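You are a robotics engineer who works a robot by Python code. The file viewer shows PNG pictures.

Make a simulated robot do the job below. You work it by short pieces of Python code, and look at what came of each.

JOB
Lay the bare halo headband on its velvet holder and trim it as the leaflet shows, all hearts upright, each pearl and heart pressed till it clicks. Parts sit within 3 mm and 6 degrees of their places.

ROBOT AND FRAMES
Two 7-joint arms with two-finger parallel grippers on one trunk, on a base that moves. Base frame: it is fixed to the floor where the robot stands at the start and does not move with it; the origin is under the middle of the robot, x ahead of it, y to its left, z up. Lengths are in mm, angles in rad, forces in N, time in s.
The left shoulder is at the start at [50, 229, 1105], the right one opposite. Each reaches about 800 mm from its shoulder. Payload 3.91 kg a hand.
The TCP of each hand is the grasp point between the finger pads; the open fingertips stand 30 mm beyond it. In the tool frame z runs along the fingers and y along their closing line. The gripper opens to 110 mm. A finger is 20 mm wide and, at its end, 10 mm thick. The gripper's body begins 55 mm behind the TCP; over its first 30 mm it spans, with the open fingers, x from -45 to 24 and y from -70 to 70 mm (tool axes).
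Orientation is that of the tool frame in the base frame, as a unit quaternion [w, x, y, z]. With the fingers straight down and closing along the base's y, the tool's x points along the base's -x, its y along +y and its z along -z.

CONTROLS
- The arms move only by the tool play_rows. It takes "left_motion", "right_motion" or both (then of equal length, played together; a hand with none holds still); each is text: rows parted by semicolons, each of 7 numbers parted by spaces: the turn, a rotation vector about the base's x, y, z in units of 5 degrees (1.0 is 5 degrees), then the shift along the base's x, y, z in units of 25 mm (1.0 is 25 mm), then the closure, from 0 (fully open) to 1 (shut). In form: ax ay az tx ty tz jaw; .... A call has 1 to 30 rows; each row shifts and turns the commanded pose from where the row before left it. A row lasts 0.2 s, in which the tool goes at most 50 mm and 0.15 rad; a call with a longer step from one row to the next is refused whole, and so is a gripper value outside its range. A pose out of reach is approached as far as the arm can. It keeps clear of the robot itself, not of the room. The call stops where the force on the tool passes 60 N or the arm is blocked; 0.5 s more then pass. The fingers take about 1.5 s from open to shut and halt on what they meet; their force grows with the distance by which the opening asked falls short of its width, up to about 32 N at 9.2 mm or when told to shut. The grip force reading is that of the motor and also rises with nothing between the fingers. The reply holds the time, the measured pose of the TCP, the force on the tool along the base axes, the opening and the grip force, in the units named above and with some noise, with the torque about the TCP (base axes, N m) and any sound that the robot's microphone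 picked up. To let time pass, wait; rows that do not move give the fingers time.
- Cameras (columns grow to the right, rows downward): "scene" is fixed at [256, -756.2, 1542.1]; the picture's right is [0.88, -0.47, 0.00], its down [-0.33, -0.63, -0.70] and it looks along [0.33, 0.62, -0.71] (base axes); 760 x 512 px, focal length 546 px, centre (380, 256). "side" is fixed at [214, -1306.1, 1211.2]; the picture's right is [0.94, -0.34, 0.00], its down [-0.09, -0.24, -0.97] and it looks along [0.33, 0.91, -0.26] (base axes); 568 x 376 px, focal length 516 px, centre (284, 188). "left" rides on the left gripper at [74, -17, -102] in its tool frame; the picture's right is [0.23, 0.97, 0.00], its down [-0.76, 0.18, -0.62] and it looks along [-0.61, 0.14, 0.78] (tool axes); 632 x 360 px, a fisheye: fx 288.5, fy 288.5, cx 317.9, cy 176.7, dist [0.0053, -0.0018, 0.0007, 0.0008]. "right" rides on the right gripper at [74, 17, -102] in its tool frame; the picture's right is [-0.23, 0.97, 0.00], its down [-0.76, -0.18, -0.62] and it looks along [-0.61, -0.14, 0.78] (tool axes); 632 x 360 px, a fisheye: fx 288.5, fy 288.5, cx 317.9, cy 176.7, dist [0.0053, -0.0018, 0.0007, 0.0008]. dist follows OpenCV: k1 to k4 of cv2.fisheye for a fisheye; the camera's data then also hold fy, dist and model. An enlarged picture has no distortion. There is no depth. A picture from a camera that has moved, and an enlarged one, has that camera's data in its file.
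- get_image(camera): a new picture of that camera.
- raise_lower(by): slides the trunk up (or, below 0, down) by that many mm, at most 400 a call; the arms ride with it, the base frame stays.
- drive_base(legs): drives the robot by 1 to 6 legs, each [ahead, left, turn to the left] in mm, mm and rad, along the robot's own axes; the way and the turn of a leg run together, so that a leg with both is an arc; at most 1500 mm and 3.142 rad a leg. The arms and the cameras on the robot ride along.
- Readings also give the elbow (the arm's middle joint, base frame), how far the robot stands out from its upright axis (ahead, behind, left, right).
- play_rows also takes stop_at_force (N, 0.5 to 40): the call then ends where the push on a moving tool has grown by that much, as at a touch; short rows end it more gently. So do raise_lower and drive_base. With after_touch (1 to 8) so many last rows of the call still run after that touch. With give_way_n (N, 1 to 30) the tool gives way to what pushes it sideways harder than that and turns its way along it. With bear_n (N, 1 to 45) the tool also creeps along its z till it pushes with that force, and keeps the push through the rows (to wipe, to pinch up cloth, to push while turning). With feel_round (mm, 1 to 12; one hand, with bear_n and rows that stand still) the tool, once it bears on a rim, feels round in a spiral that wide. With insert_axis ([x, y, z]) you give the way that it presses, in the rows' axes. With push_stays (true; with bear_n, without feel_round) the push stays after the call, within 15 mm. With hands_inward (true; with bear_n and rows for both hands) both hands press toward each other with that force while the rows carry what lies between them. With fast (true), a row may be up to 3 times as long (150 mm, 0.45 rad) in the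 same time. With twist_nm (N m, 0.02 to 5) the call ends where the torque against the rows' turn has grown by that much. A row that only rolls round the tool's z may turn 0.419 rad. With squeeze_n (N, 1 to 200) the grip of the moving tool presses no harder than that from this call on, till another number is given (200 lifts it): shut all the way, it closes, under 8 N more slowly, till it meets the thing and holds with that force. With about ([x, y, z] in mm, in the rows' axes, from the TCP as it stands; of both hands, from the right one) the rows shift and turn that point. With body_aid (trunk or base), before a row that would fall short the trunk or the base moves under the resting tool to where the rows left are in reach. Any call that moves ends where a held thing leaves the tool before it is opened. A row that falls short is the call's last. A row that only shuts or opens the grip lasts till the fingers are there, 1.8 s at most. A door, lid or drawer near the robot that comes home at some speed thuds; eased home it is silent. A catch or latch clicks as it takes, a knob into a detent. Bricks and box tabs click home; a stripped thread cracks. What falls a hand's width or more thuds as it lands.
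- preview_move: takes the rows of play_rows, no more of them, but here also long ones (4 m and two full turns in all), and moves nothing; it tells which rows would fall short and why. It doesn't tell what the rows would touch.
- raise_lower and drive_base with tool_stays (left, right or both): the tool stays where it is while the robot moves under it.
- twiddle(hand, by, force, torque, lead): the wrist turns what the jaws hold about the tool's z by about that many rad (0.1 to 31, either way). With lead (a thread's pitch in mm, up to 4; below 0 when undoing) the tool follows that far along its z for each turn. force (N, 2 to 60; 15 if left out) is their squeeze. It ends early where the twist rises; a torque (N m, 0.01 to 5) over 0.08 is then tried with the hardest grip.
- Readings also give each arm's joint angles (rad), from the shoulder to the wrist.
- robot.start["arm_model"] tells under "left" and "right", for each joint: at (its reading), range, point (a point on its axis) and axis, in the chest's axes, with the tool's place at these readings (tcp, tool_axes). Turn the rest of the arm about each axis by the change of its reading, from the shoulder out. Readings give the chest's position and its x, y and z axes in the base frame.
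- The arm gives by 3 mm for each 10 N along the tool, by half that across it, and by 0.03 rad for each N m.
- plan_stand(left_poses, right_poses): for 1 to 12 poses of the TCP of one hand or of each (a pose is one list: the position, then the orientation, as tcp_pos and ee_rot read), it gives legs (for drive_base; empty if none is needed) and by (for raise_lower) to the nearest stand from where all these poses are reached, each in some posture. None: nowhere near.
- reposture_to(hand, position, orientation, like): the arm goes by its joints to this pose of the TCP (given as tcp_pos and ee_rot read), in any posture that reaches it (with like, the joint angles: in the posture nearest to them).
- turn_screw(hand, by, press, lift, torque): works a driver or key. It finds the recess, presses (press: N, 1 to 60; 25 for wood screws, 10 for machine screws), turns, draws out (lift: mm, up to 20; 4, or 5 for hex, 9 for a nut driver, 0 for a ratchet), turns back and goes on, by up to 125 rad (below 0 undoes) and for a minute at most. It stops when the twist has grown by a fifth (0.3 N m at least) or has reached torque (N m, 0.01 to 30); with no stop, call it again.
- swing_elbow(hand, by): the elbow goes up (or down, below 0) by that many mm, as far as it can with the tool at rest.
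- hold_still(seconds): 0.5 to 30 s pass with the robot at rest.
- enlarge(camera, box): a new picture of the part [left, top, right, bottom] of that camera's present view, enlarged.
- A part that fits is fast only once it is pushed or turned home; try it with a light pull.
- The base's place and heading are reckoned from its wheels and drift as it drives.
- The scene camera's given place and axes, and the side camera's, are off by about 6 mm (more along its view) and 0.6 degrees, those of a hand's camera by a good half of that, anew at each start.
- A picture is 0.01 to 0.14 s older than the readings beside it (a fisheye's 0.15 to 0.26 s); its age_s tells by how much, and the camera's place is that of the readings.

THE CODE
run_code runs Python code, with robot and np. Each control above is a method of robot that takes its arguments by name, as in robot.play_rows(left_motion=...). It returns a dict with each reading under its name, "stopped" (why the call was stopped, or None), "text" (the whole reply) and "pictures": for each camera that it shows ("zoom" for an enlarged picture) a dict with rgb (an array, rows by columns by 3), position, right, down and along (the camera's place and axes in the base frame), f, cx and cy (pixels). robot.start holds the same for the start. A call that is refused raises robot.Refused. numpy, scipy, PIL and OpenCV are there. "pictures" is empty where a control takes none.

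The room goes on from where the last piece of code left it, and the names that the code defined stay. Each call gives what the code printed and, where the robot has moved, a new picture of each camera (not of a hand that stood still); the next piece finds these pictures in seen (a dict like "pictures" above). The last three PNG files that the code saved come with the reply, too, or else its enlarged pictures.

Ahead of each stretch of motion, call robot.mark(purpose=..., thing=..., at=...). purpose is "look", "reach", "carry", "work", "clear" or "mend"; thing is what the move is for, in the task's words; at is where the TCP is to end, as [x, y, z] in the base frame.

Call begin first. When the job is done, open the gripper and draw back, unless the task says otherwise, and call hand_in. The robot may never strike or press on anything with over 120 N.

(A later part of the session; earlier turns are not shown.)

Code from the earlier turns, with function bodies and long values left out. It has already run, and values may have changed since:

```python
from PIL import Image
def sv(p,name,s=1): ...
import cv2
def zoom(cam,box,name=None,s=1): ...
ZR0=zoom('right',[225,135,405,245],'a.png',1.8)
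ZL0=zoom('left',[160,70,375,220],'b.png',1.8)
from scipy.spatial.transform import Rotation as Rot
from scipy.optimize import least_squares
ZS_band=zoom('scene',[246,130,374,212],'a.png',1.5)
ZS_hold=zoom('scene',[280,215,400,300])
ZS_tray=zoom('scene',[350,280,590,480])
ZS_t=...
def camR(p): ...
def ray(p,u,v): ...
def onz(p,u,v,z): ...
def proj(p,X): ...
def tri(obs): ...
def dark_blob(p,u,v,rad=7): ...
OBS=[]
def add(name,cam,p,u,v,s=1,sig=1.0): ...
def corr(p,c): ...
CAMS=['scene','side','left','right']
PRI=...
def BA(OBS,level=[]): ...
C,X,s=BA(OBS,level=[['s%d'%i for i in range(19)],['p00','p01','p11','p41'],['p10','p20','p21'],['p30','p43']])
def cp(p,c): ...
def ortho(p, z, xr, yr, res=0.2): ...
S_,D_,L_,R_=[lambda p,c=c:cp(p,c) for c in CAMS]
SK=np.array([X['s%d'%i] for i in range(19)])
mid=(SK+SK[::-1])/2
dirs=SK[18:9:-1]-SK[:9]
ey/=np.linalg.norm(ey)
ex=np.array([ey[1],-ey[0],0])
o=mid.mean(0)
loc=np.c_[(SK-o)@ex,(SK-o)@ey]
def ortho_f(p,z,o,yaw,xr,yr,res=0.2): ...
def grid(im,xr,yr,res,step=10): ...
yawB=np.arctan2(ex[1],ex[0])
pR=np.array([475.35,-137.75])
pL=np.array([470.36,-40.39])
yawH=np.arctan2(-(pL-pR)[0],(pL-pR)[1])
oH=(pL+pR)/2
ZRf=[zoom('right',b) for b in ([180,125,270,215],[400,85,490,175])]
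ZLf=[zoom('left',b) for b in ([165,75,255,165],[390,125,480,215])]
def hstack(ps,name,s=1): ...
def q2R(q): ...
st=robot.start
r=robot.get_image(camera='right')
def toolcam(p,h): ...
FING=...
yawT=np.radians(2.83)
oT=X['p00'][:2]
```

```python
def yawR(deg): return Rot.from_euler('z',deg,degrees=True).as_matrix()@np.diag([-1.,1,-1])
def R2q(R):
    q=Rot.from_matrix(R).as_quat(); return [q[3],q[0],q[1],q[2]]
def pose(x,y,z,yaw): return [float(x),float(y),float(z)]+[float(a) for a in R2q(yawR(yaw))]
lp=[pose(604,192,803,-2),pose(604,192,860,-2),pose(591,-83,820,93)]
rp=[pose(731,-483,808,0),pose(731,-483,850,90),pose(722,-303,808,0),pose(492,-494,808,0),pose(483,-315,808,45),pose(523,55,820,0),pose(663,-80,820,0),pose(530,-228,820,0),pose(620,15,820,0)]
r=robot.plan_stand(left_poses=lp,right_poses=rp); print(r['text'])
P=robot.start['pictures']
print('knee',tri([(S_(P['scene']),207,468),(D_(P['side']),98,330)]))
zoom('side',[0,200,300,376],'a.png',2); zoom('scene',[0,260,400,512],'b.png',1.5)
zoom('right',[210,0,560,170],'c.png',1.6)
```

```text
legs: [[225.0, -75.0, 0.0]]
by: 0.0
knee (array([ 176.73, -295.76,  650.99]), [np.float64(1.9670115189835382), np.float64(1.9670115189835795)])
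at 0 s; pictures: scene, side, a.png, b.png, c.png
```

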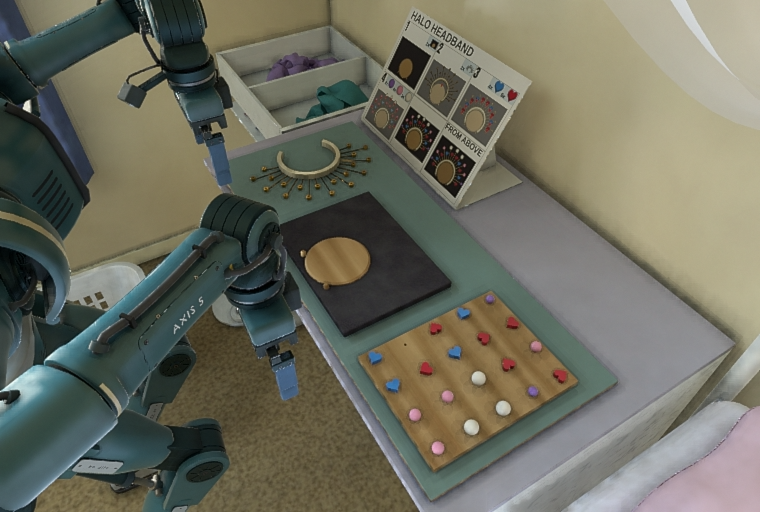

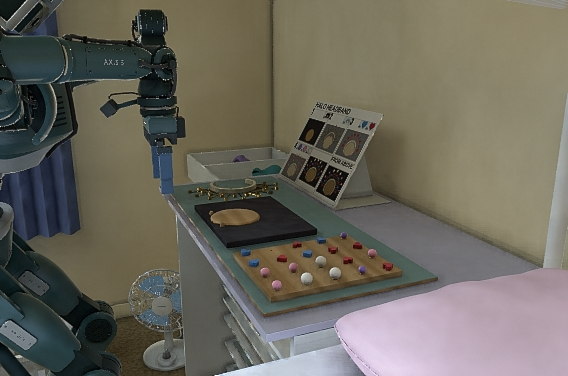

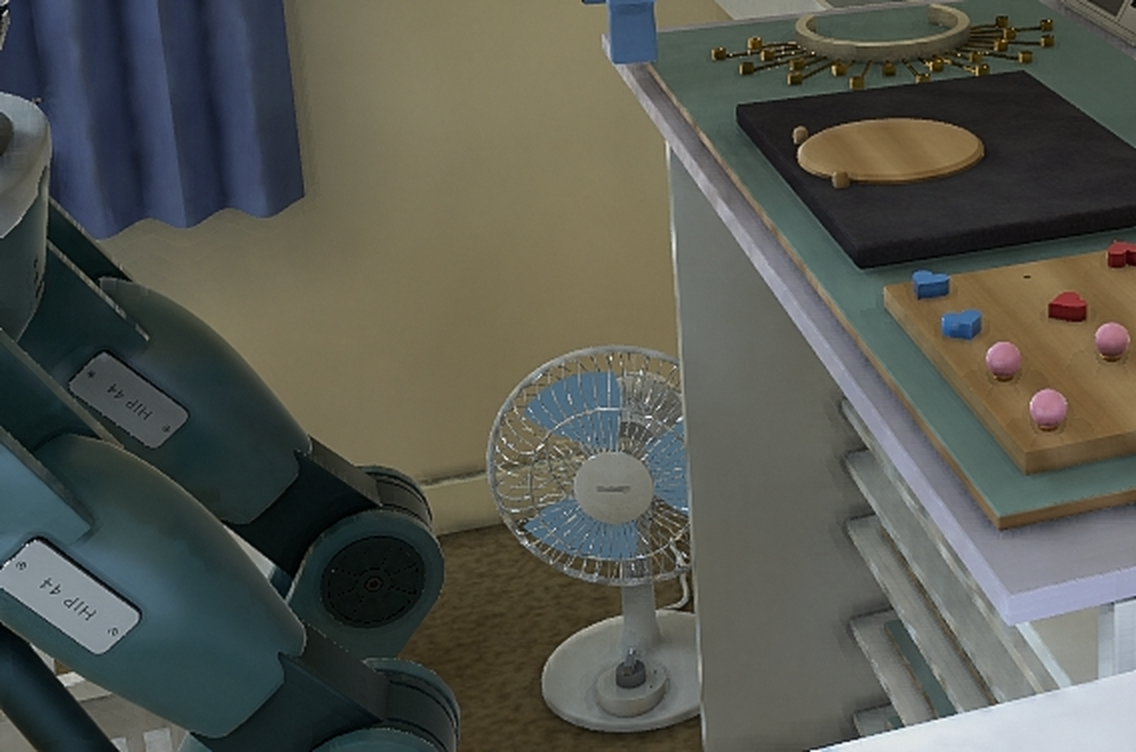

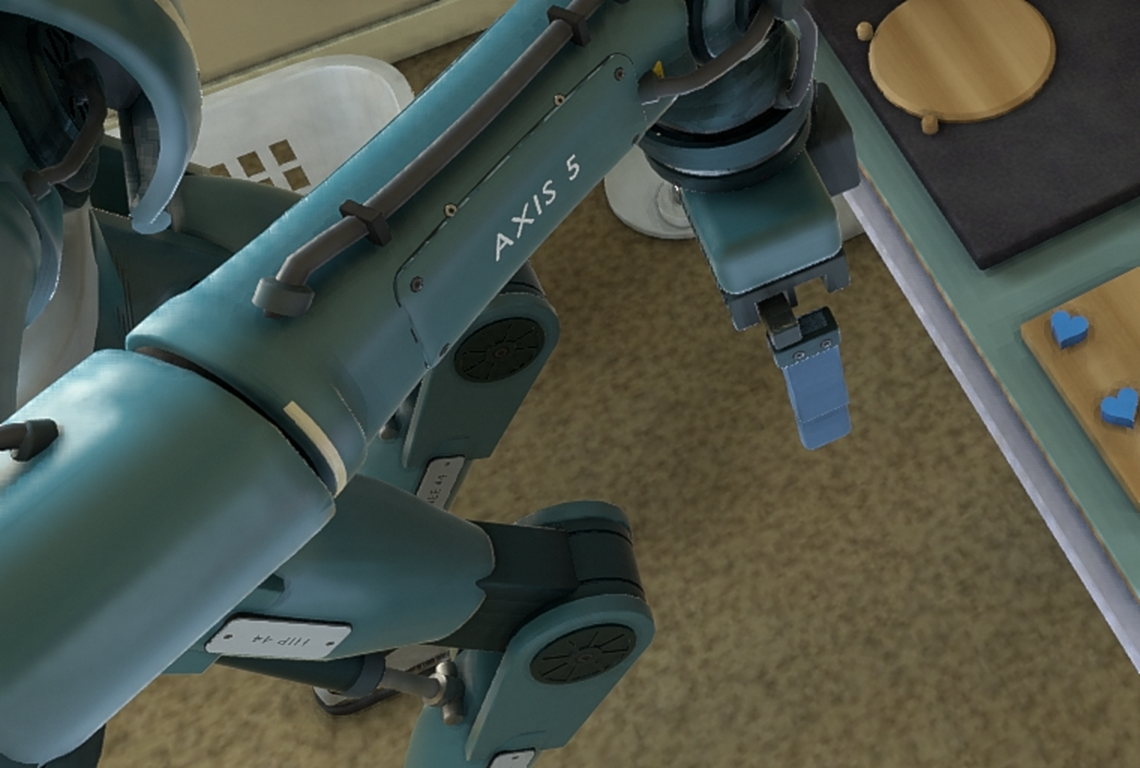

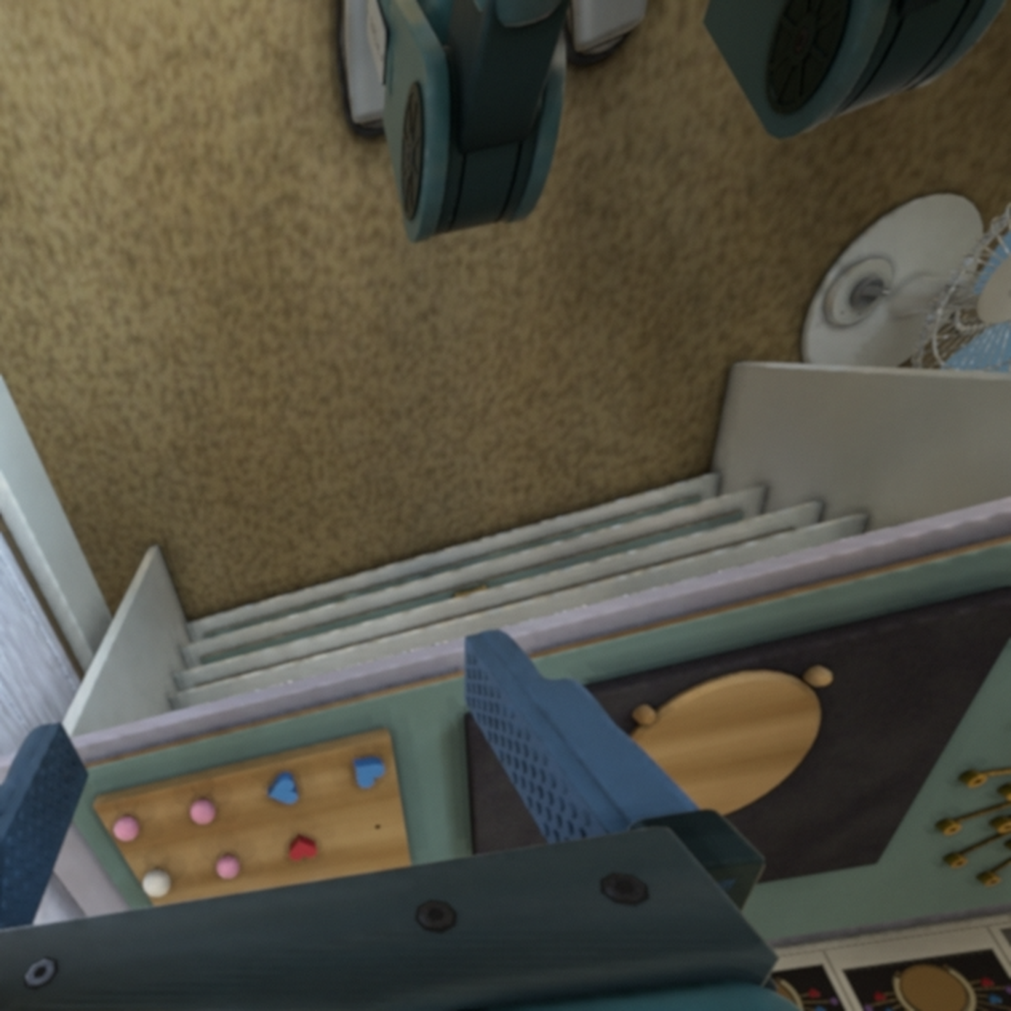

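```python
print('far knee axis',tri([(S_(P['scene']),176.5,363),(D_(P['side']),98.5,343)]))
ZRw=zoom('right',[210,0,560,170])
print('far knee',tri([(S_(P['scene']),176.5,363),(D_(P['side']),98.5,343),(R_(ZRw),805/1.6,45/1.6)]))
print('near knee',tri([(S_(P['scene']),205,469),(R_(ZRw),413/1.6,150/1.6)]))
print('left panel foot',onz(R_(ZRw),735/1.6,363/1.6,0),'right panel foot',onz(R_(ZRw),157/1.6,546/1.6,0))
for u,v in [(717,474),(764,487),(820,501),(865,515)]:
    d=ray(R_(ZRw),u/1.6,v/1.6); o_=R_(ZRw)['position']; y=onz(R_(ZRw),735/1.6,363/1.6,0)[1]; print('shelf',o_+d*(y-o_[1])/d[1])
print('desk edge',onz(R_(ZRw),500/1.6,632/1.6,759),onz(R_(ZRw),200/1.6,722/1.6,759))
print('leaflet',tri([(S_(P['scene']),413,7),(D_(P['side']),316,101)]),tri([(S_(P['scene']),532,81),(D_(P['side']),382,114)]),onz(S_(P['scene']),457,209,759),onz(S_(P['scene']),361,120,759))
print('bed', onz(R_(ZRw),2/1.6,380/1.6,400),onz(R_(ZRw),110/1.6,620/1.6,400))
for rp2 in (rp,):
    print(robot.plan_stand(right_poses=rp2)['text'])
print(robot.plan_stand(left_poses=lp)['text'])
```

```text
far knee axis (array([157.37, 159.95, 356.77]), [np.float64(1.6609970607765743), np.float64(1.6609970607766176)])
far knee (array([157.65, 145.23, 366.57]), [np.float64(6.029624691713), np.float64(1.646779909503257), np.float64(4.778479875096254)])
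near knee (array([ 155.67, -192.5 ,  453.13]), [np.float64(1.9233754173801545), np.float64(1.9233754173801356)])
left panel foot [433.78 388.47   0.  ] right panel foot [ 485.5  -579.21    0.  ]
shelf [587.15 388.47  21.79]
shelf [586.82 388.47 133.02]
shelf [584.75 388.47 240.62]
shelf [586.36 388.47 314.28]
desk edge [ 412.09 -219.95  759.  ] [ 432.37 -422.13  759.  ]
leaflet (array([ 946.4 ,  376.7 , 1019.56]), [np.float64(1.9953894716242713), np.float64(1.9953894716241927)]) (array([ 965.03,  -41.94, 1023.06]), [np.float64(2.046014147220486), np.float64(2.0460141472204967)]) [825.82 -44.69 759.  ] [799.8  370.73 759.  ]
bed [ 209.53 -590.14  400.  ] [ 466.97 -579.85  400.  ]
legs: [[225.0, -75.0, 0.0]]
by: 0.0
legs: [[150.0, -75.0, 0.0]]
by: 0.0
at 0 s; pictures: scene, side, 041_zoom.png
```

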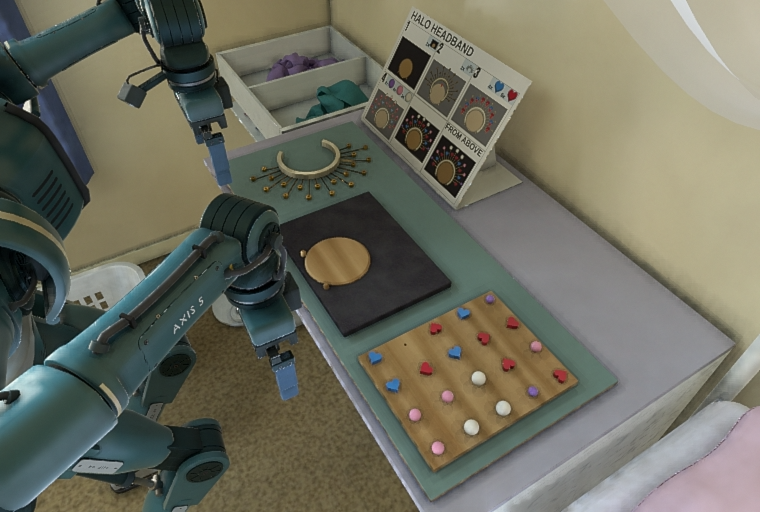

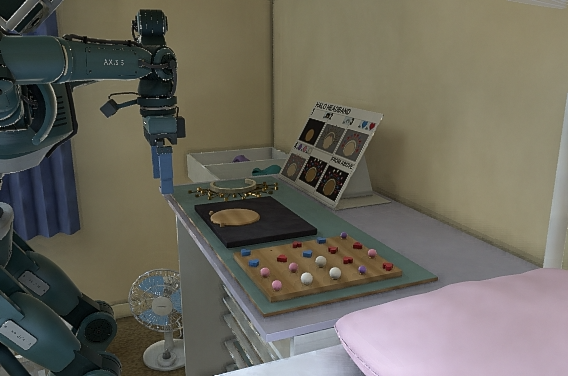

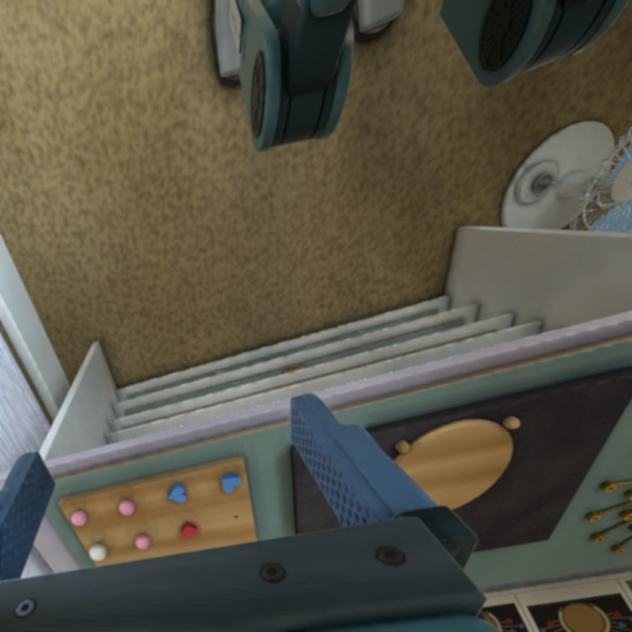

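```python
def BA2(OBS,level=[]):
    names=sorted({o[0] for o in OBS}); idx={n:i for i,n in enumerate(names)}
    X0=np.array([X[n] for n in names])
    def res(x):
        Cc={c:x[6*i:6*i+6] for i,c in enumerate(CAMS)}; fp=x[24:28]; dn={'left':x[28:31],'right':x[31:34]}; XX=x[34:].reshape(-1,3); r=[]; cache={}
        for n,c,p,u,v,s in OBS:
            if id(p) not in cache:
                q=corr(p,Cc[c])
                if c in dn: q['position']=q['position']+dn[c]
                cache[id(p)]=q
            r+=list((proj(cache[id(p)],XX[idx[n]])[0]-(u,v))/s)
        for h in FING:
            for p,u,v,sy,sx in FING[h]:
                r+=list((proj(corr(toolcam(p,h),Cc[h]),np.array([fp[0]+sx*fp[1],sy*fp[2],fp[3]]))[0]-(u,v))/2)
        r+=list((fp-[0,9.4,55,30])/[0.3,1,0.4,0.4])
        for h in dn: r+=list(dn[h]/0.8)
        for c in CAMS: r+=list(Cc[c]/PRI[c])
        for g in level:
            zz=XX[[idx[n] for n in g],2]; r+=list((zz-zz.mean())/0.15)
        r.append((np.linalg.norm(XX[idx['p00']][:2]-XX[idx['p43']][:2])-300)/0.15)
        return np.array(r)
    s=least_squares(res,np.r_[np.zeros(24),0,9.4,55,30,np.zeros(6),X0.ravel()],x_scale=np.r_[np.tile([.001]*3+[1]*3,4),np.ones(10+X0.size)])
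    return {c:s.x[6*i:6*i+6] for i,c in enumerate(CAMS)},dict(zip(names,s.x[34:].reshape(-1,3))),s
C0,X0_=C,X
C,X,s=BA2(OBS,level=[['s%d'%i for i in range(19)],['p00','p01','p11','p41'],['p10','p20','p21'],['p30','p43']])
for c in CAMS: print(c,np.degrees(C[c][:3]),C[c][3:])
print(s.x[24:34], 'cost',s.cost)
for n in ('h13','p00','p10','p30','p43','s0','s9','s18'): print(n,X[n],X[n]-X0_[n])
def fit2d(A,B,scale=False):
    ca,cb=A.mean(0),B.mean(0); a=(A-ca)@[1,1j]; b=(B-cb)@[1,1j]; z=(a.conj()*b).sum()/(abs(a)**2).sum()
    th=np.angle(z); k=abs(z) if scale else 1
    R=k*np.array([[np.cos(th),-np.sin(th)],[np.sin(th),np.cos(th)]]); t=cb-R@ca
    return th,t,abs(z),B-(A@R.T+t)
gn=[n for n in X if n[0] in 'ph']
th,t,k,e=fit2d(np.array([[60*int(n[1]),60*int(n[2])] for n in gn],float),np.array([X[n][:2] for n in gn])); print('tray',np.degrees(th),t,k,e.std())
yawT,oT=th,t
def R2(th): return np.array([[np.cos(th),-np.sin(th)],[np.sin(th),np.cos(th)]])
def trayxy(i,j): return oT+R2(yawT)@[60*i,60*j]
zT=X['h13'][2]
def bestpic(ps,Xw):
    b=None
    for p in ps:
        uv=proj(p,Xw)[0]; H_,W_=p['rgb'].shape[:2]; m=min(uv[0],uv[1],W_-uv[0],H_-uv[1])
        if b is None or m>b[0]: b=(m,p)
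    return b[1]
HE={(0,3):('B',45),(0,2):('B',90),(1,2):('R',0),(2,3):('R',-90),(2,2):('B',90),(3,3):('B',45),(3,2):('R',180),(3,1):('R',-90),(4,2):('R',0),(4,0):('R',180)}
tiles=[]
for (i,j),(col,a) in HE.items():
    c_=trayxy(i,j); p=bestpic([S_(q) for q in ZS_t],np.r_[c_,zT+8])
    tiles.append(grid(ortho_f(p,zT+8,c_,yawT+np.radians(a),(-15,15),(-15,15),0.12),(-15,15),(-15,15),0.12,5))
sv({'rgb':np.vstack([np.hstack(tiles[:5]),np.hstack(tiles[5:])])},'a.png')
```

```text
scene [-0.43  0.01  0.03] [ 3.51  2.84 -7.94]
side [-0.4  -0.17  0.18] [-1.62  3.52 -3.72]
left [-0.05  0.12 -0.25] [-4.19  2.28  2.59]
right [-0.2   0.03  0.06] [-1.71 -2.19 -4.06]
[-0.    9.46 55.01 29.98 -0.42  0.05 -0.56  0.45  0.18  0.7 ] cost 15.446628594124176
h13 [ 542.66 -314.74  777.08] [ 0.13 -3.04 -0.6 ]
p00 [ 491.84 -497.81  787.45] [ 0.07 -3.29 -0.55]
p10 [ 552.02 -494.8   789.38] [ 0.22 -3.3  -0.54]
p30 [ 671.82 -489.02  785.7 ] [ 0.47 -3.21 -0.69]
p43 [ 722.79 -306.34  785.68] [ 0.54 -2.89 -0.7 ]
s0 [499.89 271.28 772.03] [ 0.03 -1.98 -0.91]
s9 [602.98 117.35 772.06] [ 0.21 -2.3  -0.89]
s18 [715.13 263.65 772.04] [ 0.31 -2.26 -0.9 ]
tray 2.781645888292979 [ 491.86 -497.73] 1.0002154740042457 0.18398688130558719
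at 0 s; pictures: a.png
```

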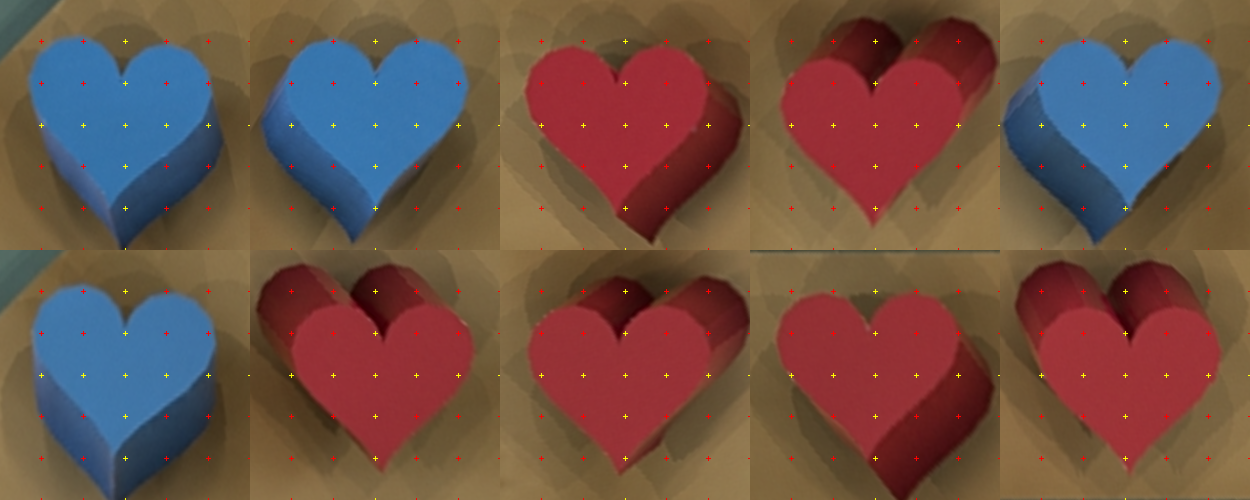

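```python
from scipy.spatial import cKDTree
from scipy import ndimage as ndi
tt=np.linspace(0,2*np.pi,1500,endpoint=False)
HT0=np.c_[13*np.cos(tt)-5*np.cos(2*tt)-2*np.cos(3*tt)-np.cos(4*tt),16*np.sin(tt)**3]
def resamp(P,n):
    Q=np.vstack([P,P[:1]]); s=np.r_[0,np.cumsum(np.linalg.norm(np.diff(Q,axis=0),axis=1))]; u=np.linspace(0,s[-1],n,endpoint=False)
    return np.c_[np.interp(u,s,Q[:,0]),np.interp(u,s,Q[:,1])]
HT0=resamp(HT0,2000); kd0=cKDTree(HT0)
def samp(p,uv,sig=0.7):
    key='_f%.1f'%sig
    im=p['rgb'].astype(np.float32); im=cv2.GaussianBlur(im,(0,0),sig)
    sh=uv.shape[:-1]; uv=uv.reshape(-1,2)-0.5
    return np.stack([ndi.map_coordinates(im[...,k],[uv[:,1],uv[:,0]],order=1,mode='nearest') for k in range(3)],-1).reshape(sh+(3,))
def top_edges(p,T,rng=2.0,n=90,sc=0.6875,off=1.0):
    # T: 4x4 pose of the heart's top face (x to lobes); returns edge pixels
    Hc=HT0[::len(HT0)//n]*sc+[off,0]; tg=np.roll(Hc,-1,0)-np.roll(Hc,1,0); tg/=np.linalg.norm(tg,axis=1)[:,None]
    nr=np.c_[tg[:,1],-tg[:,0]]
    if (nr*Hc).sum()<0: nr=-nr
    ok=np.abs(Hc[:,1])>1.0; Hc,nr=Hc[ok],nr[ok]
    ds=np.arange(-rng-0.6,rng+0.6,0.05)
    pts=Hc[:,None]+nr[:,None]*ds[None,:,None]
    W=np.c_[pts.reshape(-1,2),np.zeros(pts.size//2)]@T[:3,:3].T+T[:3,3]
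    uv=proj(p,W).reshape(len(Hc),len(ds),2); col=samp(p,uv)
    out=[]
    for k in range(len(Hc)):
        g=np.linalg.norm(col[k,4:]-col[k,:-4],axis=1); g=ndi.gaussian_filter1d(g,1.5)
        pk=[m for m in range(8,len(g)-8) if g[m]>=g[m-1] and g[m]>g[m+1] and g[m]>max(3.0,0.25*g.max())]
        if pk: out.append(uv[k,pk[0]+2])
    return np.array(out)
def Tz(x,y,z,yaw):
    T=np.eye(4); T[:2,:2]=R2(yaw); T[:3,3]=x,y,z; return T
def onplane(p,uv,T):
    d=np.array([ray(p,u,v) for u,v in uv]); o=T[:3,:3].T@(p['position']-T[:3,3]); d=d@T[:3,:3]
    return (o+d*(-o[2]/d[:,2])[:,None])[:,:2]
HK=list(HE); HP={k:bestpic([S_(q) for q in ZS_t],np.r_[trayxy(*k),zT+8]) for k in HK}
x=np.r_[9,0.6875,0.6875,1.0,[yawT+np.radians(HE[k][1]) for k in HK]]
for rng in (2,1,0.7):
    E={k:top_edges(HP[k],Tz(*trayxy(*k),zT+x[0],x[4+i]),rng,sc=x[1],off=x[3]) for i,k in enumerate(HK)}
    def res(x):
        return np.concatenate([kd0.query((onplane(HP[k],E[k],Tz(*trayxy(*k),zT+x[0],x[4+i]))-[x[3],0])/x[1:3])[0]*x[1] for i,k in enumerate(HK)])
    s=least_squares(res,x,loss='soft_l1',f_scale=0.15,diff_step=1e-3,x_scale=np.r_[1,.01,.01,1,[.02]*10]); x=s.x
    print(np.round(x[:4],3).tolist(),np.degrees(x[4:]-yawT),np.sqrt((s.fun**2).mean()))
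HX=x.copy()
for i,k in enumerate(HK):
    def r1(y): return kd0.query((onplane(HP[k],E[k],Tz(y[0],y[1],zT+x[0],y[2]))-[x[3],0])/x[1:3])[0]*x[1]
    y0=np.r_[trayxy(*k),x[4+i]]; s=least_squares(lambda d:r1(y0+d),np.zeros(3),loss='soft_l1',f_scale=0.15,jac='3-point',diff_step=None,x_scale=[1,1,.05]); print(k,s.x[:2],np.degrees(s.x[2]+y0[2]-yawT),np.sqrt((s.fun**2).mean()))
```

```text
[9.593, 0.706, 0.681, 0.626] [ 43.51  91.75   1.87 -92.23  90.89  42.   179.36 -90.76   0.99 179.86] 0.3205431002017663
[9.587, 0.706, 0.681, 0.623] [ 43.51  91.72   1.8  -92.03  91.14  42.01 179.18 -90.62   0.99 179.69] 0.3163055652398439
[9.593, 0.705, 0.681, 0.636] [ 43.91  91.63   1.76 -92.18  91.15  41.95 179.19 -90.7    0.94 179.76] 0.29641161459286586
(0, 3) [-0.43  0.43] 40.390459796297556 0.10396675303428181
(0, 2) [-0.36  0.33] 89.92150512517118 0.14231913134853574
(1, 2) [-0.27  0.26] 0.07314870124606637 0.08930209629353779
(2, 3) [-0.36  0.22] -89.87345171353839 0.09423675855859658
(2, 2) [-0.21  0.27] 90.14088326533594 0.13458320427900952
(3, 3) [-0.33  0.23] 40.09840201485118 0.10030857018877214
(3, 2) [-0.24  0.18] 179.96592254926912 0.09879620595647143
(3, 1) [-0.24  0.25] -89.57420983276063 0.18242428017500795
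(4, 2) [-0.28  0.14] -0.16141624761316792 0.14729097441490344
(4, 0) [-0.04  0.06] 179.99003256560715 0.09755358542237198
at 0 s; pictures: none, as the robot has not moved
```

```python
HANG=dict(zip(HK,[40,90,0,-90,90,40,180,-90,0,180]))
for it in range(2):
    def res(x):
        return np.concatenate([kd0.query((onplane(HP[k],E[k],Tz(*(trayxy(*k)+x[4:6]),zT+x[0],yawT+np.radians(HANG[k])))-[x[3],0])/x[1:3])[0]*x[1] for i,k in enumerate(HK)])
    s=least_squares(res,np.r_[HX[:4],-.3,.25],loss='soft_l1',f_scale=0.15,diff_step=1e-3)
print(np.round(s.x,3).tolist(),np.sqrt((s.fun**2).mean())); HX2=s.x
AM=robot.start['arm_model']
def fk(h,q):
    m=AM[h]; R=np.eye(3); t=np.zeros(3); pts=[];axs=[]
    for i in range(7):
        a=np.array(m['axis'][i]); a/=np.linalg.norm(a); p=np.array(m['point'][i])
        pts.append(R@p+t); axs.append(R@a)
        Ri=Rot.from_rotvec(a*(q[i]-m['at'][i])).as_matrix()
        t=t+R@(p-Ri@p); R=R@Ri
    return R@np.array(m['tcp'])+t,R@np.array(m['tool_axes']).T,np.array(pts),np.array(axs)
def ik(h,q,pos,R,n=60):
    rg=np.array(AM[h]['range']); mid=rg.mean(1); hw=(rg[:,1]-rg[:,0])/2; q=np.array(q,float)
    for i in range(n):
        p,Rc,pts,axs=fk(h,q); e=np.r_[(pos-p)/300,Rot.from_matrix(R@Rc.T).as_rotvec()]
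        J=np.vstack([np.cross(axs,p-pts).T/300,axs.T]); Ji=J.T@np.linalg.inv(J@J.T+1e-4*np.eye(6))
        dq=Ji@e+(np.eye(7)-Ji@J)@(-0.1*((q-mid)/hw)**5)
        q=np.clip(q+dq*min(1,0.15/np.abs(dq).max()),rg[:,0],rg[:,1])
    return q,np.linalg.norm(e[:3])*300,np.minimum(q-rg[:,0],rg[:,1]-q).min(),pts[3]
for stand in ([190,-75,1105],[225,-75,1105],[200,-75,1160]):
    print(stand)
    q=AM['right']['at']
    for t in [(483,-318,808,0),(492,-497,808,0),(731,-486,808,0),(723,-306,808,0),(530,-230,822,0),(663,-82,822,0),(523,53,822,0),(500,20,822,0)]:
        q,e,m,el=ik('right',q,np.array(t[:3])-stand,yawR(t[3])); print('  R',t,q,round(e,1),round(m,2),el+stand)
    q=AM['left']['at']
    for t in [(604,190,803,-2),(591,-86,820,93)]:
        q,e,m,el=ik('left',q,np.array(t[:3])-stand,yawR(t[3])); print('  L',t,q,round(e,1),round(m,2),el+stand)
```

```text
[10.261, 0.71, 0.68, 0.612, -0.593, -0.107] 0.143090230005582
[190, -75, 1105]
  R (483, -318, 808, 0) [-0.99  2.32  0.4   2.37  1.32 -0.8   1.42] 0.0 0.14 [ 431.44 -525.09 1209.8 ]
  R (492, -497, 808, 0) [-0.17  1.81 -0.39  2.11  1.49 -0.98  0.54] 0.0 0.4 [ 269.4  -606.86 1167.66]
  R (731, -486, 808, 0) [ 1.02  0.84 -0.95  1.14  1.17 -1.59  0.19] 0.0 0.42 [ 432.72 -523.86  999.96]
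  R (723, -306, 808, 0) [ 1.22  0.67 -1.35  1.39  1.3  -1.51  0.69] 0.0 0.5 [ 480.23 -481.95 1020.53]
  R (530, -230, 822, 0) [ 1.28  0.83 -1.59  2.2   1.27 -1.5   1.38] 0.0 0.32 [ 454.14 -519.56 1040.27]
  R (663, -82, 822, 0) [ 1.39  0.23 -1.63  1.43  1.41 -1.45  1.22] 0.0 0.55 [ 541.55 -354.42 1049.9 ]
  R (523, 53, 822, 0) [ 1.39 -0.13 -1.7   1.54  1.39 -1.46  1.69] 0.0 0.27 [ 539.54 -245.11 1047.4 ]
  R (500, 20, 822, 0) [ 1.41 -0.03 -1.73  1.73  1.39 -1.45  1.79] 0.0 0.37 [ 544.84 -274.48 1052.89]
  L (604, 190, 803, -2) [ 1.32  1.03 -1.63  1.92 -1.79  1.36 -2.26] 0.0 0.59 [ 410.29  409.9  1060.17]
  L (591, -86, 820, 93) [ 1.44  0.23 -1.73  1.69 -1.72  1.4  -0.04] 0.0 0.6 [ 543.26  206.21 1062.57]
[225, -75, 1105]
  R (483, -318, 808, 0) [-0.98  2.29  0.35  2.49  1.19 -0.83  1.54] 0.0 0.03 [ 458.35 -533.43 1206.29]
  R (492, -497, 808, 0) [-0.06  1.94 -0.61  2.21  1.48 -0.82  0.57] 0.0 0.3 [ 297.68 -597.51 1204.26]
  R (731, -486, 808, 0) [ 0.95  0.96 -0.95  1.34  1.22 -1.58  0.27] 0.0 0.43 [ 436.9  -548.41 1002.22]
  R (723, -306, 808, 0) [ 1.2   0.76 -1.37  1.57  1.3  -1.51  0.79] 0.0 0.5 [ 497.85 -503.84 1021.84]
  R (530, -230, 822, 0) [ 1.26  0.86 -1.61  2.32  1.23 -1.51  1.47] 0.0 0.2 [ 481.91 -525.69 1037.51]
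  R (663, -82, 822, 0) [ 1.4   0.27 -1.65  1.59  1.4  -1.45  1.34] 0.0 0.56 [ 574.52 -366.64 1051.37]
  R (523, 53, 822, 0) [ 1.39 -0.14 -1.72  1.64  1.38 -1.47  1.81] 0.0 0.26 [ 573.65 -241.32 1046.78]
  R (500, 20, 822, 0) [ 1.41 -0.05 -1.75  1.82  1.37 -1.45  1.9 ] 0.0 0.35 [ 578.84 -267.43 1051.57]
  L (604, 190, 803, -2) [ 1.28  1.11 -1.62  2.06 -1.83  1.37 -2.2 ] 0.0 0.46 [ 424.93  422.21 1059.39]
  L (591, -86, 820, 93) [ 1.44  0.24 -1.74  1.81 -1.75  1.41  0.07] 0.0 0.6 [ 577.31  210.09 1060.73]
[200, -75, 1160]
  R (483, -318, 808, 0) [-1.15  2.42  0.36  2.31  1.08 -0.7   1.63] 9.7 0.0 [ 473.98 -504.16 1239.25]
  R (492, -497, 808, 0) [-0.56  1.76 -0.16  2.06  1.36 -0.86  0.61] 0.0 0.46 [ 297.23 -608.7  1197.98]
  R (731, -486, 808, 0) [-1.15  2.48  0.42  1.17  2.32 -0.8   0.08] 106.3 0.0 [ 485.09 -488.61 1244.65]
  R (723, -306, 808, 0) [-1.15  2.57  0.62  1.43  2.02 -0.79  0.67] 116.7 0.0 [ 499.92 -463.17 1253.38]
  R (530, -230, 822, 0) [-1.15  2.57  0.64  2.16  1.35 -0.78  1.63] 53.5 0.0 [ 500.01 -462.78 1253.79]
  R (663, -82, 822, 0) [-1.15  2.57  0.9   1.66  1.73 -0.88  1.37] 218.4 0.0 [ 500.39 -459.68 1257.91]
  R (523, 53, 822, 0) [-1.15  2.57  1.06  1.99  1.45 -0.94  2.1 ] 301.6 0.0 [ 500.19 -458.23 1260.66]
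  R (500, 20, 822, 0) [-1.15  2.57  1.04  2.07  1.4  -0.95  2.15] 269.5 0.0 [ 500.24 -458.39 1260.3 ]
  L (604, 190, 803, -2) [ 1.2   1.01 -1.66  1.88 -1.89  1.26 -2.25] 0.0 0.64 [ 419.2   405.49 1092.04]
  L (591, -86, 820, 93) [ 1.29  0.23 -1.73  1.65 -1.86  1.38 -0.04] 0.0 0.63 [ 543.77  204.34 1072.47]
at 0 s; pictures: none, as the robot has not moved
```

```python
LOG=[]
def show(r,hs=('left','right')):
    LOG.append(r)
    print('t',r.get('time_s'),'stopped',r['stopped'])
    for h in hs:
        if h+'_tcp_pos' in r: print(' ',h,r[h+'_tcp_pos'],r[h+'_ee_rot'],'F',r[h+'_ft_force'],'T',r[h+'_torque'],'gap',r[h+'_finger_gap'],'grip',r[h+'_grip_force'],'q',r[h+'_joint angles'])
robot.mark(purpose='reach',thing='halo headband',at=[561,-107,1070])
r=robot.drive_base(legs=[[210,-75,0]],stop_at_force=20) if False else robot.drive_base(legs=[[210,-75,0]])
print(r['text']); LOG.append(r); print(r['pictures'].keys())
```

```text
time_s: 1.9
left_tcp_pos: [557.1, -110.2, 1068.5]
left_ee_rot: [0.001, 0.0, 1.0, -0.001]
left_ft_force: [-0.2, 0.0, -1.0]
left_torque: [0.0, 0.0, 0.01]
left_finger_gap: 110.0
left_grip_force: 0.1
left_joint angles: [1.801, 0.154, -1.307, 1.723, -1.295, 1.824, -1.506]
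left_elbow: [556.5, 179.3, 1179.4]
right_tcp_pos: [521.5, -434.7, 989.7]
right_ee_rot: [0.0, 0.0, 1.0, 0.0]
right_ft_force: [0.3, 0.5, -0.2]
right_torque: [0.0, 0.0, 0.0]
right_finger_gap: 110.2
right_grip_force: 0.0
right_joint angles: [0.024, 1.845, 0.119, 2.229, 1.874, -1.513, 0.663]
right_elbow: [275.4, -602.4, 1193.4]
trunk travel left (down, up): [-325.0, 178.0]
robot x, y, heading: [209.2, -77.1, 0.001]
stands out: [413.0, 295.0, 311.0, 598.0]
chest position: [205.6, -77.4, 1105.5]
chest axes: [[1.0, 0.0003, -0.0003], [-0.0003, 1.0, 0.0], [0.0003, 0.0, 1.0]]
dict_keys([])
at 2 s; pictures: scene, right, left, side
```

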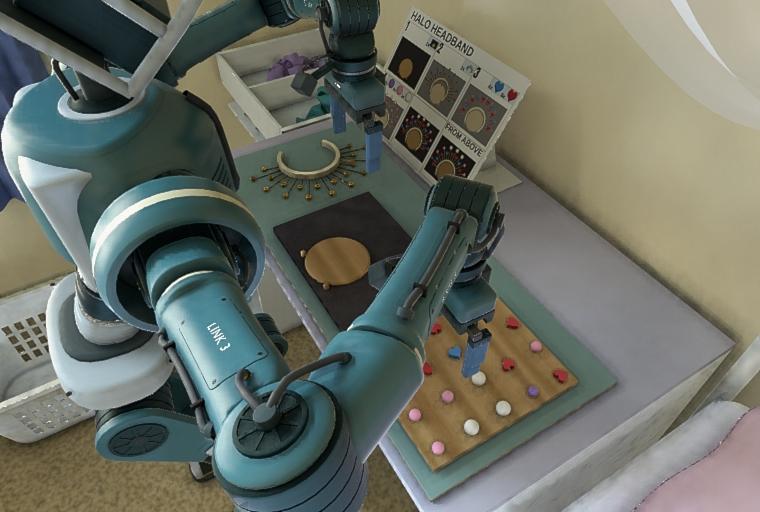

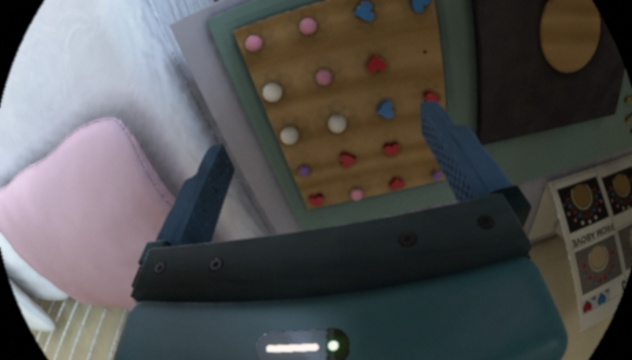

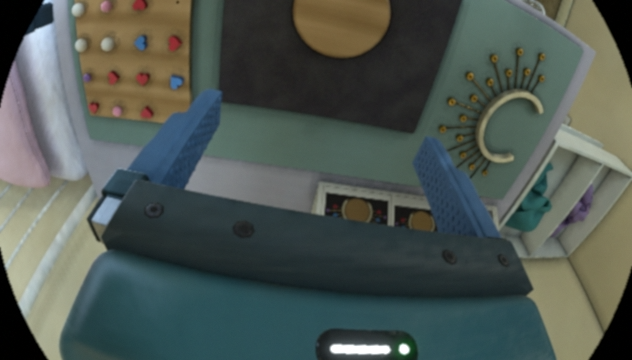

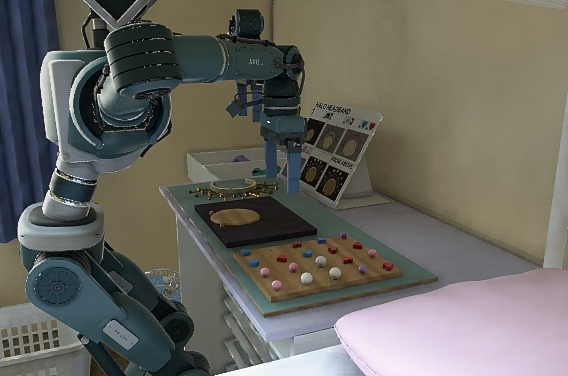

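```python
for h in ('left','right'): print(h,seen[h]['position'],np.round(seen[h]['along'],4).tolist())
A=[]
for i in range(8):
    r=robot.hold_still(seconds=0.5)
    pl=robot.get_image(camera='left')['pictures']['left']; pr=robot.get_image(camera='right')['pictures']['right']
    A.append(np.r_[r['left_tcp_pos'],pl['position'],r['right_tcp_pos'],pr['position'],r['chest position']])
    print(r['time_s'],A[-1],r['robot x, y, heading'],np.round(pr['along'],4).tolist(),r['right_ee_rot'])
A=np.array(A); print(A.mean(0)); print(A.std(0))
print(r['right_joint angles'],fk('right',r['right_joint angles'])[0]+A.mean(0)[12:],fk('left',r['left_joint angles'])[0]+A.mean(0)[12:])
```

```text
left [ 484.8 -127.4 1172.1] [0.6078, 0.1432, -0.781]
right [ 448.4 -419.5 1091.7] [0.6067, -0.1415, -0.7823]
2.5 [ 557.5 -110.3 1068.7  485.1 -127.6 1172.3  521.8 -434.8  989.9  448.7 -419.7 1091.8  205.9  -77.6 1105.5] [209.7, -77.3, 0.001] [0.6071, -0.1412, -0.782] [0.0, 0.0, 1.0, 0.0]
3.0 [ 557.5 -110.3 1068.6  485.2 -127.6 1172.3  521.9 -434.8  989.8  448.8 -419.7 1091.8  206.   -77.6 1105.5] [202.7, -75.9, -0.001] [0.6071, -0.1412, -0.7821] [0.0, 0.0, 1.0, 0.0]
3.5 [ 557.5 -110.3 1068.6  485.1 -127.6 1172.3  521.9 -434.8  989.8  448.8 -419.7 1091.8  205.9  -77.6 1105.5] [202.6, -75.9, -0.001] [0.607, -0.1412, -0.7821] [0.0, 0.0, 1.0, 0.0]
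4.0 [ 557.5 -110.3 1068.6  485.1 -127.6 1172.3  521.9 -434.8  989.8  448.8 -419.7 1091.8  205.9  -77.6 1105.5] [202.6, -75.9, -0.001] [0.6071, -0.1413, -0.7821] [0.0, 0.0, 1.0, 0.0]
4.5 [ 557.5 -110.3 1068.6  485.1 -127.6 1172.3  521.9 -434.8  989.9  448.8 -419.7 1091.8  205.9  -77.6 1105.5] [202.6, -75.9, -0.001] [0.6071, -0.1413, -0.7821] [0.0, 0.0, 1.0, 0.0]
5.0 [ 557.5 -110.3 1068.6  485.1 -127.6 1172.3  521.9 -434.8  989.8  448.8 -419.7 1091.8  205.9  -77.6 1105.5] [202.6, -75.9, -0.001] [0.607, -0.1413, -0.7821] [0.0, 0.0, 1.0, 0.0]
5.5 [ 557.5 -110.3 1068.6  485.1 -127.6 1172.3  521.9 -434.8  989.8  448.8 -419.7 1091.8  205.9  -77.6 1105.5] [202.6, -75.9, -0.001] [0.6071, -0.1412, -0.7821] [0.0, 0.0, 1.0, 0.0]
6.0 [ 557.5 -110.3 1068.6  485.1 -127.6 1172.3  521.9 -434.8  989.8  448.8 -419.7 1091.8  205.9  -77.6 1105.5] [202.6, -75.9, -0.001] [0.6071, -0.1412, -0.7821] [0.0, 0.0, 1.0, 0.0]
[ 557.5  -110.3  1068.61  485.11 -127.6  1172.3   521.89 -434.8   989.83  448.79 -419.7  1091.8   205.91  -77.6  1105.5 ]
[0.   0.   0.03 0.03 0.   0.   0.03 0.   0.04 0.03 0.   0.   0.03 0.   0.  ]
[0.024, 1.845, 0.119, 2.229, 1.874, -1.513, 0.663] [ 522.09 -434.88  991.2 ] [ 557.01 -109.85 1071.52]
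at 6 s; pictures: scene, side
```

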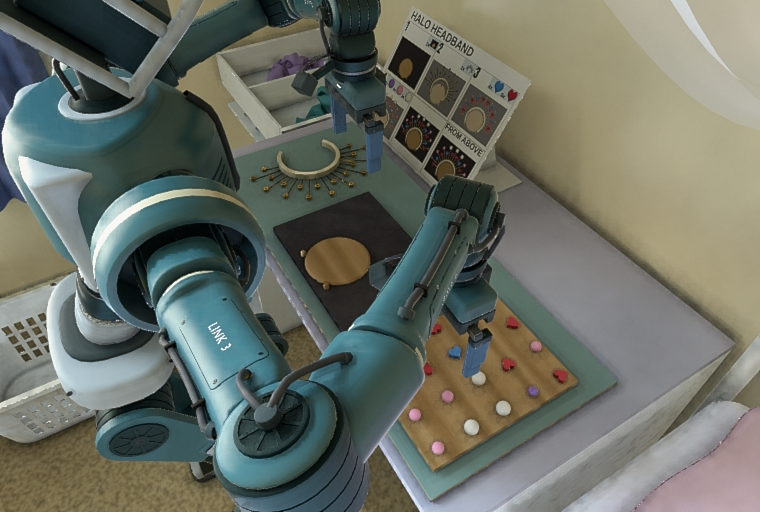

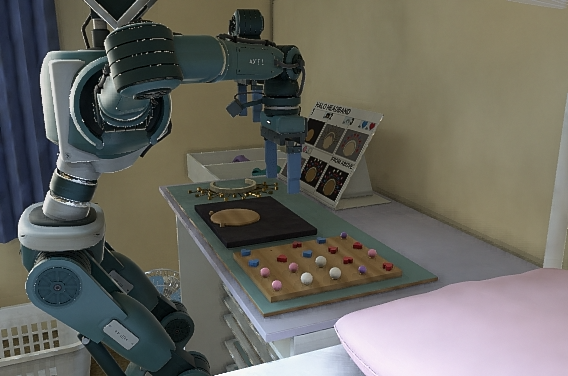

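```python
def TT(R,t):
    T=np.eye(4); T[:3,:3]=R; T[:3,3]=t; return T
def inv(T): return np.linalg.inv(T)
def ap(T,P): return np.asarray(P,float)@T[:3,:3].T+T[:3,3]
def camT(p):
    U,_,Vt=np.linalg.svd(camR(p).T); return TT(U@Vt,p['position'])
def withT(p,T):
    q=dict(p); q['position']=T[:3,3].copy(); q['right'],q['down'],q['along']=T[:3,:3].T; return q
def dT(c): return TT(Rot.from_rotvec(c[:3]).as_matrix(),c[3:6])
TCnom={h:camT(toolcam(P[h],h)) for h in ('left','right')}
def TC(h): return TCnom[h]@dT(C[h])          # camera in tool
WfromB={'left':np.eye(4),'right':np.eye(4)}   # world model from reading frame
FISH={k:v for k,v in P['left'].items() if k!='rgb'}
def fingers_block(h,Tcw,Xw,gap,margin=2.0):
    # True where the ray from the camera to Xw passes a finger or the gripper body
    Tt=Tcw@inv(TC(h)); Xt=ap(inv(Tt),np.atleast_2d(Xw)); o=TC(h)[:3,3]
    s=np.linspace(0.05,1,160)[None,:,None]; Q=o+(Xt[:,None]-o)*s
    x,y,z=Q[...,0],np.abs(Q[...,1]),Q[...,2]
    th=np.where(z>12,10.5,np.where(z>-25,16,22))
    f=(np.abs(x)<10+margin)&(y>gap/2-margin*0.5)&(y<gap/2+th+margin)&(z<30+margin*0.5)&(z>-60)
    b=(x<24+margin)&(x>-45)&(y<75)&(z<-50)&(z>-120)
    return (f|b).any(1)
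class View:
    def __init__(s,h,gap):
        s.h=h; s.gap=gap; s.full=robot.get_image(camera=h)['pictures'][h]; s.tiles=[]
        s.Tread=camT(s.full); s.T=WfromB[h]@s.Tread@dT(C[h]); s.T0=s.T.copy()
    def visible(s,Xw,margin=2.0):
        Xw=np.atleast_2d(Xw); uv=proj(withT(FISH,s.T),Xw)
        ok=(uv[:,0]>40)&(uv[:,0]<592)&(uv[:,1]>6)&(uv[:,1]<290)
        return ok&~fingers_block(s.h,s.T,Xw,s.gap,margin)
    def tile(s,Xw,rad,size=170):
        Xw=np.asarray(Xw,float); pts=Xw+rad*np.array([[1,1,0],[1,-1,0],[-1,1,0],[-1,-1,0]])
        for t in s.tiles:
            uv=proj(withT(t,s.T),pts)
            if uv.min()>3 and uv.max()<629: return t
        u,v=proj(withT(FISH,s.T),Xw)[0]; hs=size/2
        u=np.clip(u,hs,632-hs); v=np.clip(v,hs,360-hs)
        t=robot.enlarge(camera=s.h,box=[int(u-hs),int(v-hs),int(u+hs),int(v+hs)])['pictures']['zoom']; s.tiles.append(t); return t
    def tool(s): return s.T@inv(TC(s.h))
def peak(sc):
    i,j=np.unravel_index(np.argmax(sc),sc.shape)
    if i in (0,sc.shape[0]-1) or j in (0,sc.shape[1]-1): return i,j,-1
    di=0.5*(sc[i-1,j]-sc[i+1,j])/(sc[i-1,j]-2*sc[i,j]+sc[i+1,j]); dj=0.5*(sc[i,j-1]-sc[i,j+1])/(sc[i,j-1]-2*sc[i,j]+sc[i,j+1])
    return i+di,j+dj,sc[i,j]
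def find_hole(p,Xw,search=4.0,rin=2.1,rout=4.3,res=0.15):
    n=int(np.ceil((rout+search)/res)); hw=n*res
    im=ortho_f(p,Xw[2],Xw[:2],0,(-hw+1e-6,hw),(-hw+1e-6,hw),res).astype(np.float32); g=im[...,0]*.6+im[...,1]*.4
    m=int(np.ceil(rout/res))+1; yy,xx=np.mgrid[-m:m,-m:m]+.5; rr=np.hypot(xx,yy)*res
    tp=np.clip((rr-rin)/0.5+.5,0,1).astype(np.float32); mk=(rr<rout).astype(np.float32)
    sc=np.nan_to_num(cv2.matchTemplate(g,tp,cv2.TM_CCOEFF_NORMED,mask=mk),nan=0,posinf=0,neginf=0)
    i,j,q=peak(sc)
    Xf=np.array([Xw[0]+hw-(i+m)*res,Xw[1]+hw-(j+m)*res,Xw[2]])
    return Xf,q
def camray(p,Xf):
    d=camR(p)@(Xf-p['position']); return d/np.linalg.norm(d)
def pnp(T0,obs,sr=0.003,st=3.0,sig=0.0006):
    Xw=np.array([o[1] for o in obs]); D=np.array([o[2] for o in obs])
    def res(c):
        Xc=ap(inv(T0@dT(c)),Xw); e=np.cross(Xc/np.linalg.norm(Xc,axis=1)[:,None],D)/sig
        w=1/(1+(e**2).sum(1)/9)**0.25
        return np.r_[(e*w[:,None]).ravel(),c[:3]/sr,c[3:]/st]
    s=least_squares(res,np.zeros(6),x_scale=[.001]*3+[1]*3); T=T0@dT(s.x)
    Xc=ap(inv(T),Xw); return T,np.linalg.norm(np.cross(Xc,D),axis=1)
def obs_holes(V,pts,search,qmin=0.8,**kw):
    out=[]
    for n,Xw in pts.items():
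        ring=Xw+4*np.array([[0,0,0],[1,0,0],[-1,0,0],[0,1,0],[0,-1,0]])
        if not V.visible(ring).all(): continue
        p=withT(V.tile(Xw,5+search),V.T); Xf,q=find_hole(p,Xw,search,**kw)
        if q>qmin: out.append((n,Xw,camray(p,Xf),q))
    return out
# refine the band's socket positions from the scene tile, then fit the regular model
SKm=np.array([find_hole(S_(ZS_band),X['s%d'%i],2)[0] for i in range(19)])
def sock_local(rs,rl,step): 
    a=np.radians(step*(np.arange(19)-9)); r_=np.where(np.arange(19)%2==0,rs,rl); return np.c_[r_*np.cos(a),r_*np.sin(a)]
s=least_squares(lambda x:(sock_local(*x[:3])@R2(x[3]).T+x[4:6]-SKm[:,:2]).ravel(),[107.5,141.5,10.5,np.radians(-92),607,259])
print(s.x,np.degrees(s.x[3]),s.fun.std()); print(s.fun.reshape(-1,2).T)
BANDX=s.x; SL=np.c_[sock_local(*s.x[:3]),np.zeros(19)]; zS0=SKm[:,2].mean()
TB0=Tz(s.x[4],s.x[5],zS0,s.x[3])
V=View('left',110)
for se in (7,2):
    ob=obs_holes(V,{i:x for i,x in enumerate(ap(TB0,SL))},se); V.T,e=pnp(V.T0,ob,st=6)
    print(len(ob),e.round(2),[round(o[3],2) for o in ob])
print(V.T[:3,3]-V.T0[:3,3],np.degrees(Rot.from_matrix(V.T[:3,:3]@V.T0[:3,:3].T).as_rotvec()),V.tool()[:3,3])
VL1=V; VL1.ob=ob
```

```text
[108.15 142.17  10.49  -1.6  607.4  259.11] -91.90275842406105 0.14585560311000784
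[[ 0.24  0.21  0.16  0.05 -0.02  0.06 -0.04 -0.2  -0.1  -0.26 -0.19 -0.3  -0.1  -0.15 -0.03 -0.04  0.11  0.26  0.35]
 [-0.01 -0.1  -0.1  -0.18 -0.08 -0.13  0.   -0.05 -0.04 -0.02  0.   -0.03  0.05  0.03  0.07  0.06  0.13  0.17  0.22]]
14 [0.09 0.09 0.08 0.04 0.01 0.12 0.07 0.2  0.03 0.08 0.04 0.05 0.03 0.25] [np.float32(0.91), np.float32(0.91), np.float32(0.89), np.float32(0.9), np.float32(0.9), np.float32(0.9), np.float32(0.87), np.float32(0.88), np.float32(0.9), np.float32(0.89), np.float32(0.89), np.float32(0.89), np.float32(0.9), np.float32(0.93)]
15 [0.09 0.09 0.09 0.04 0.01 0.13 0.08 0.21 0.03 0.09 0.03 0.05 0.   0.12 0.21] [np.float32(0.91), np.float32(0.91), np.float32(0.89), np.float32(0.9), np.float32(0.9), np.float32(0.89), np.float32(0.87), np.float32(0.88), np.float32(0.9), np.float32(0.89), np.float32(0.89), np.float32(0.89), np.float32(0.9), np.float32(0.86), np.float32(0.93)]
[-0.21  1.43 -2.75] [-0.03 -0.1  -0.14] [ 559.3  -109.21 1067.83]
at 6 s; pictures: 073_zoom.png, 074_zoom.png
```

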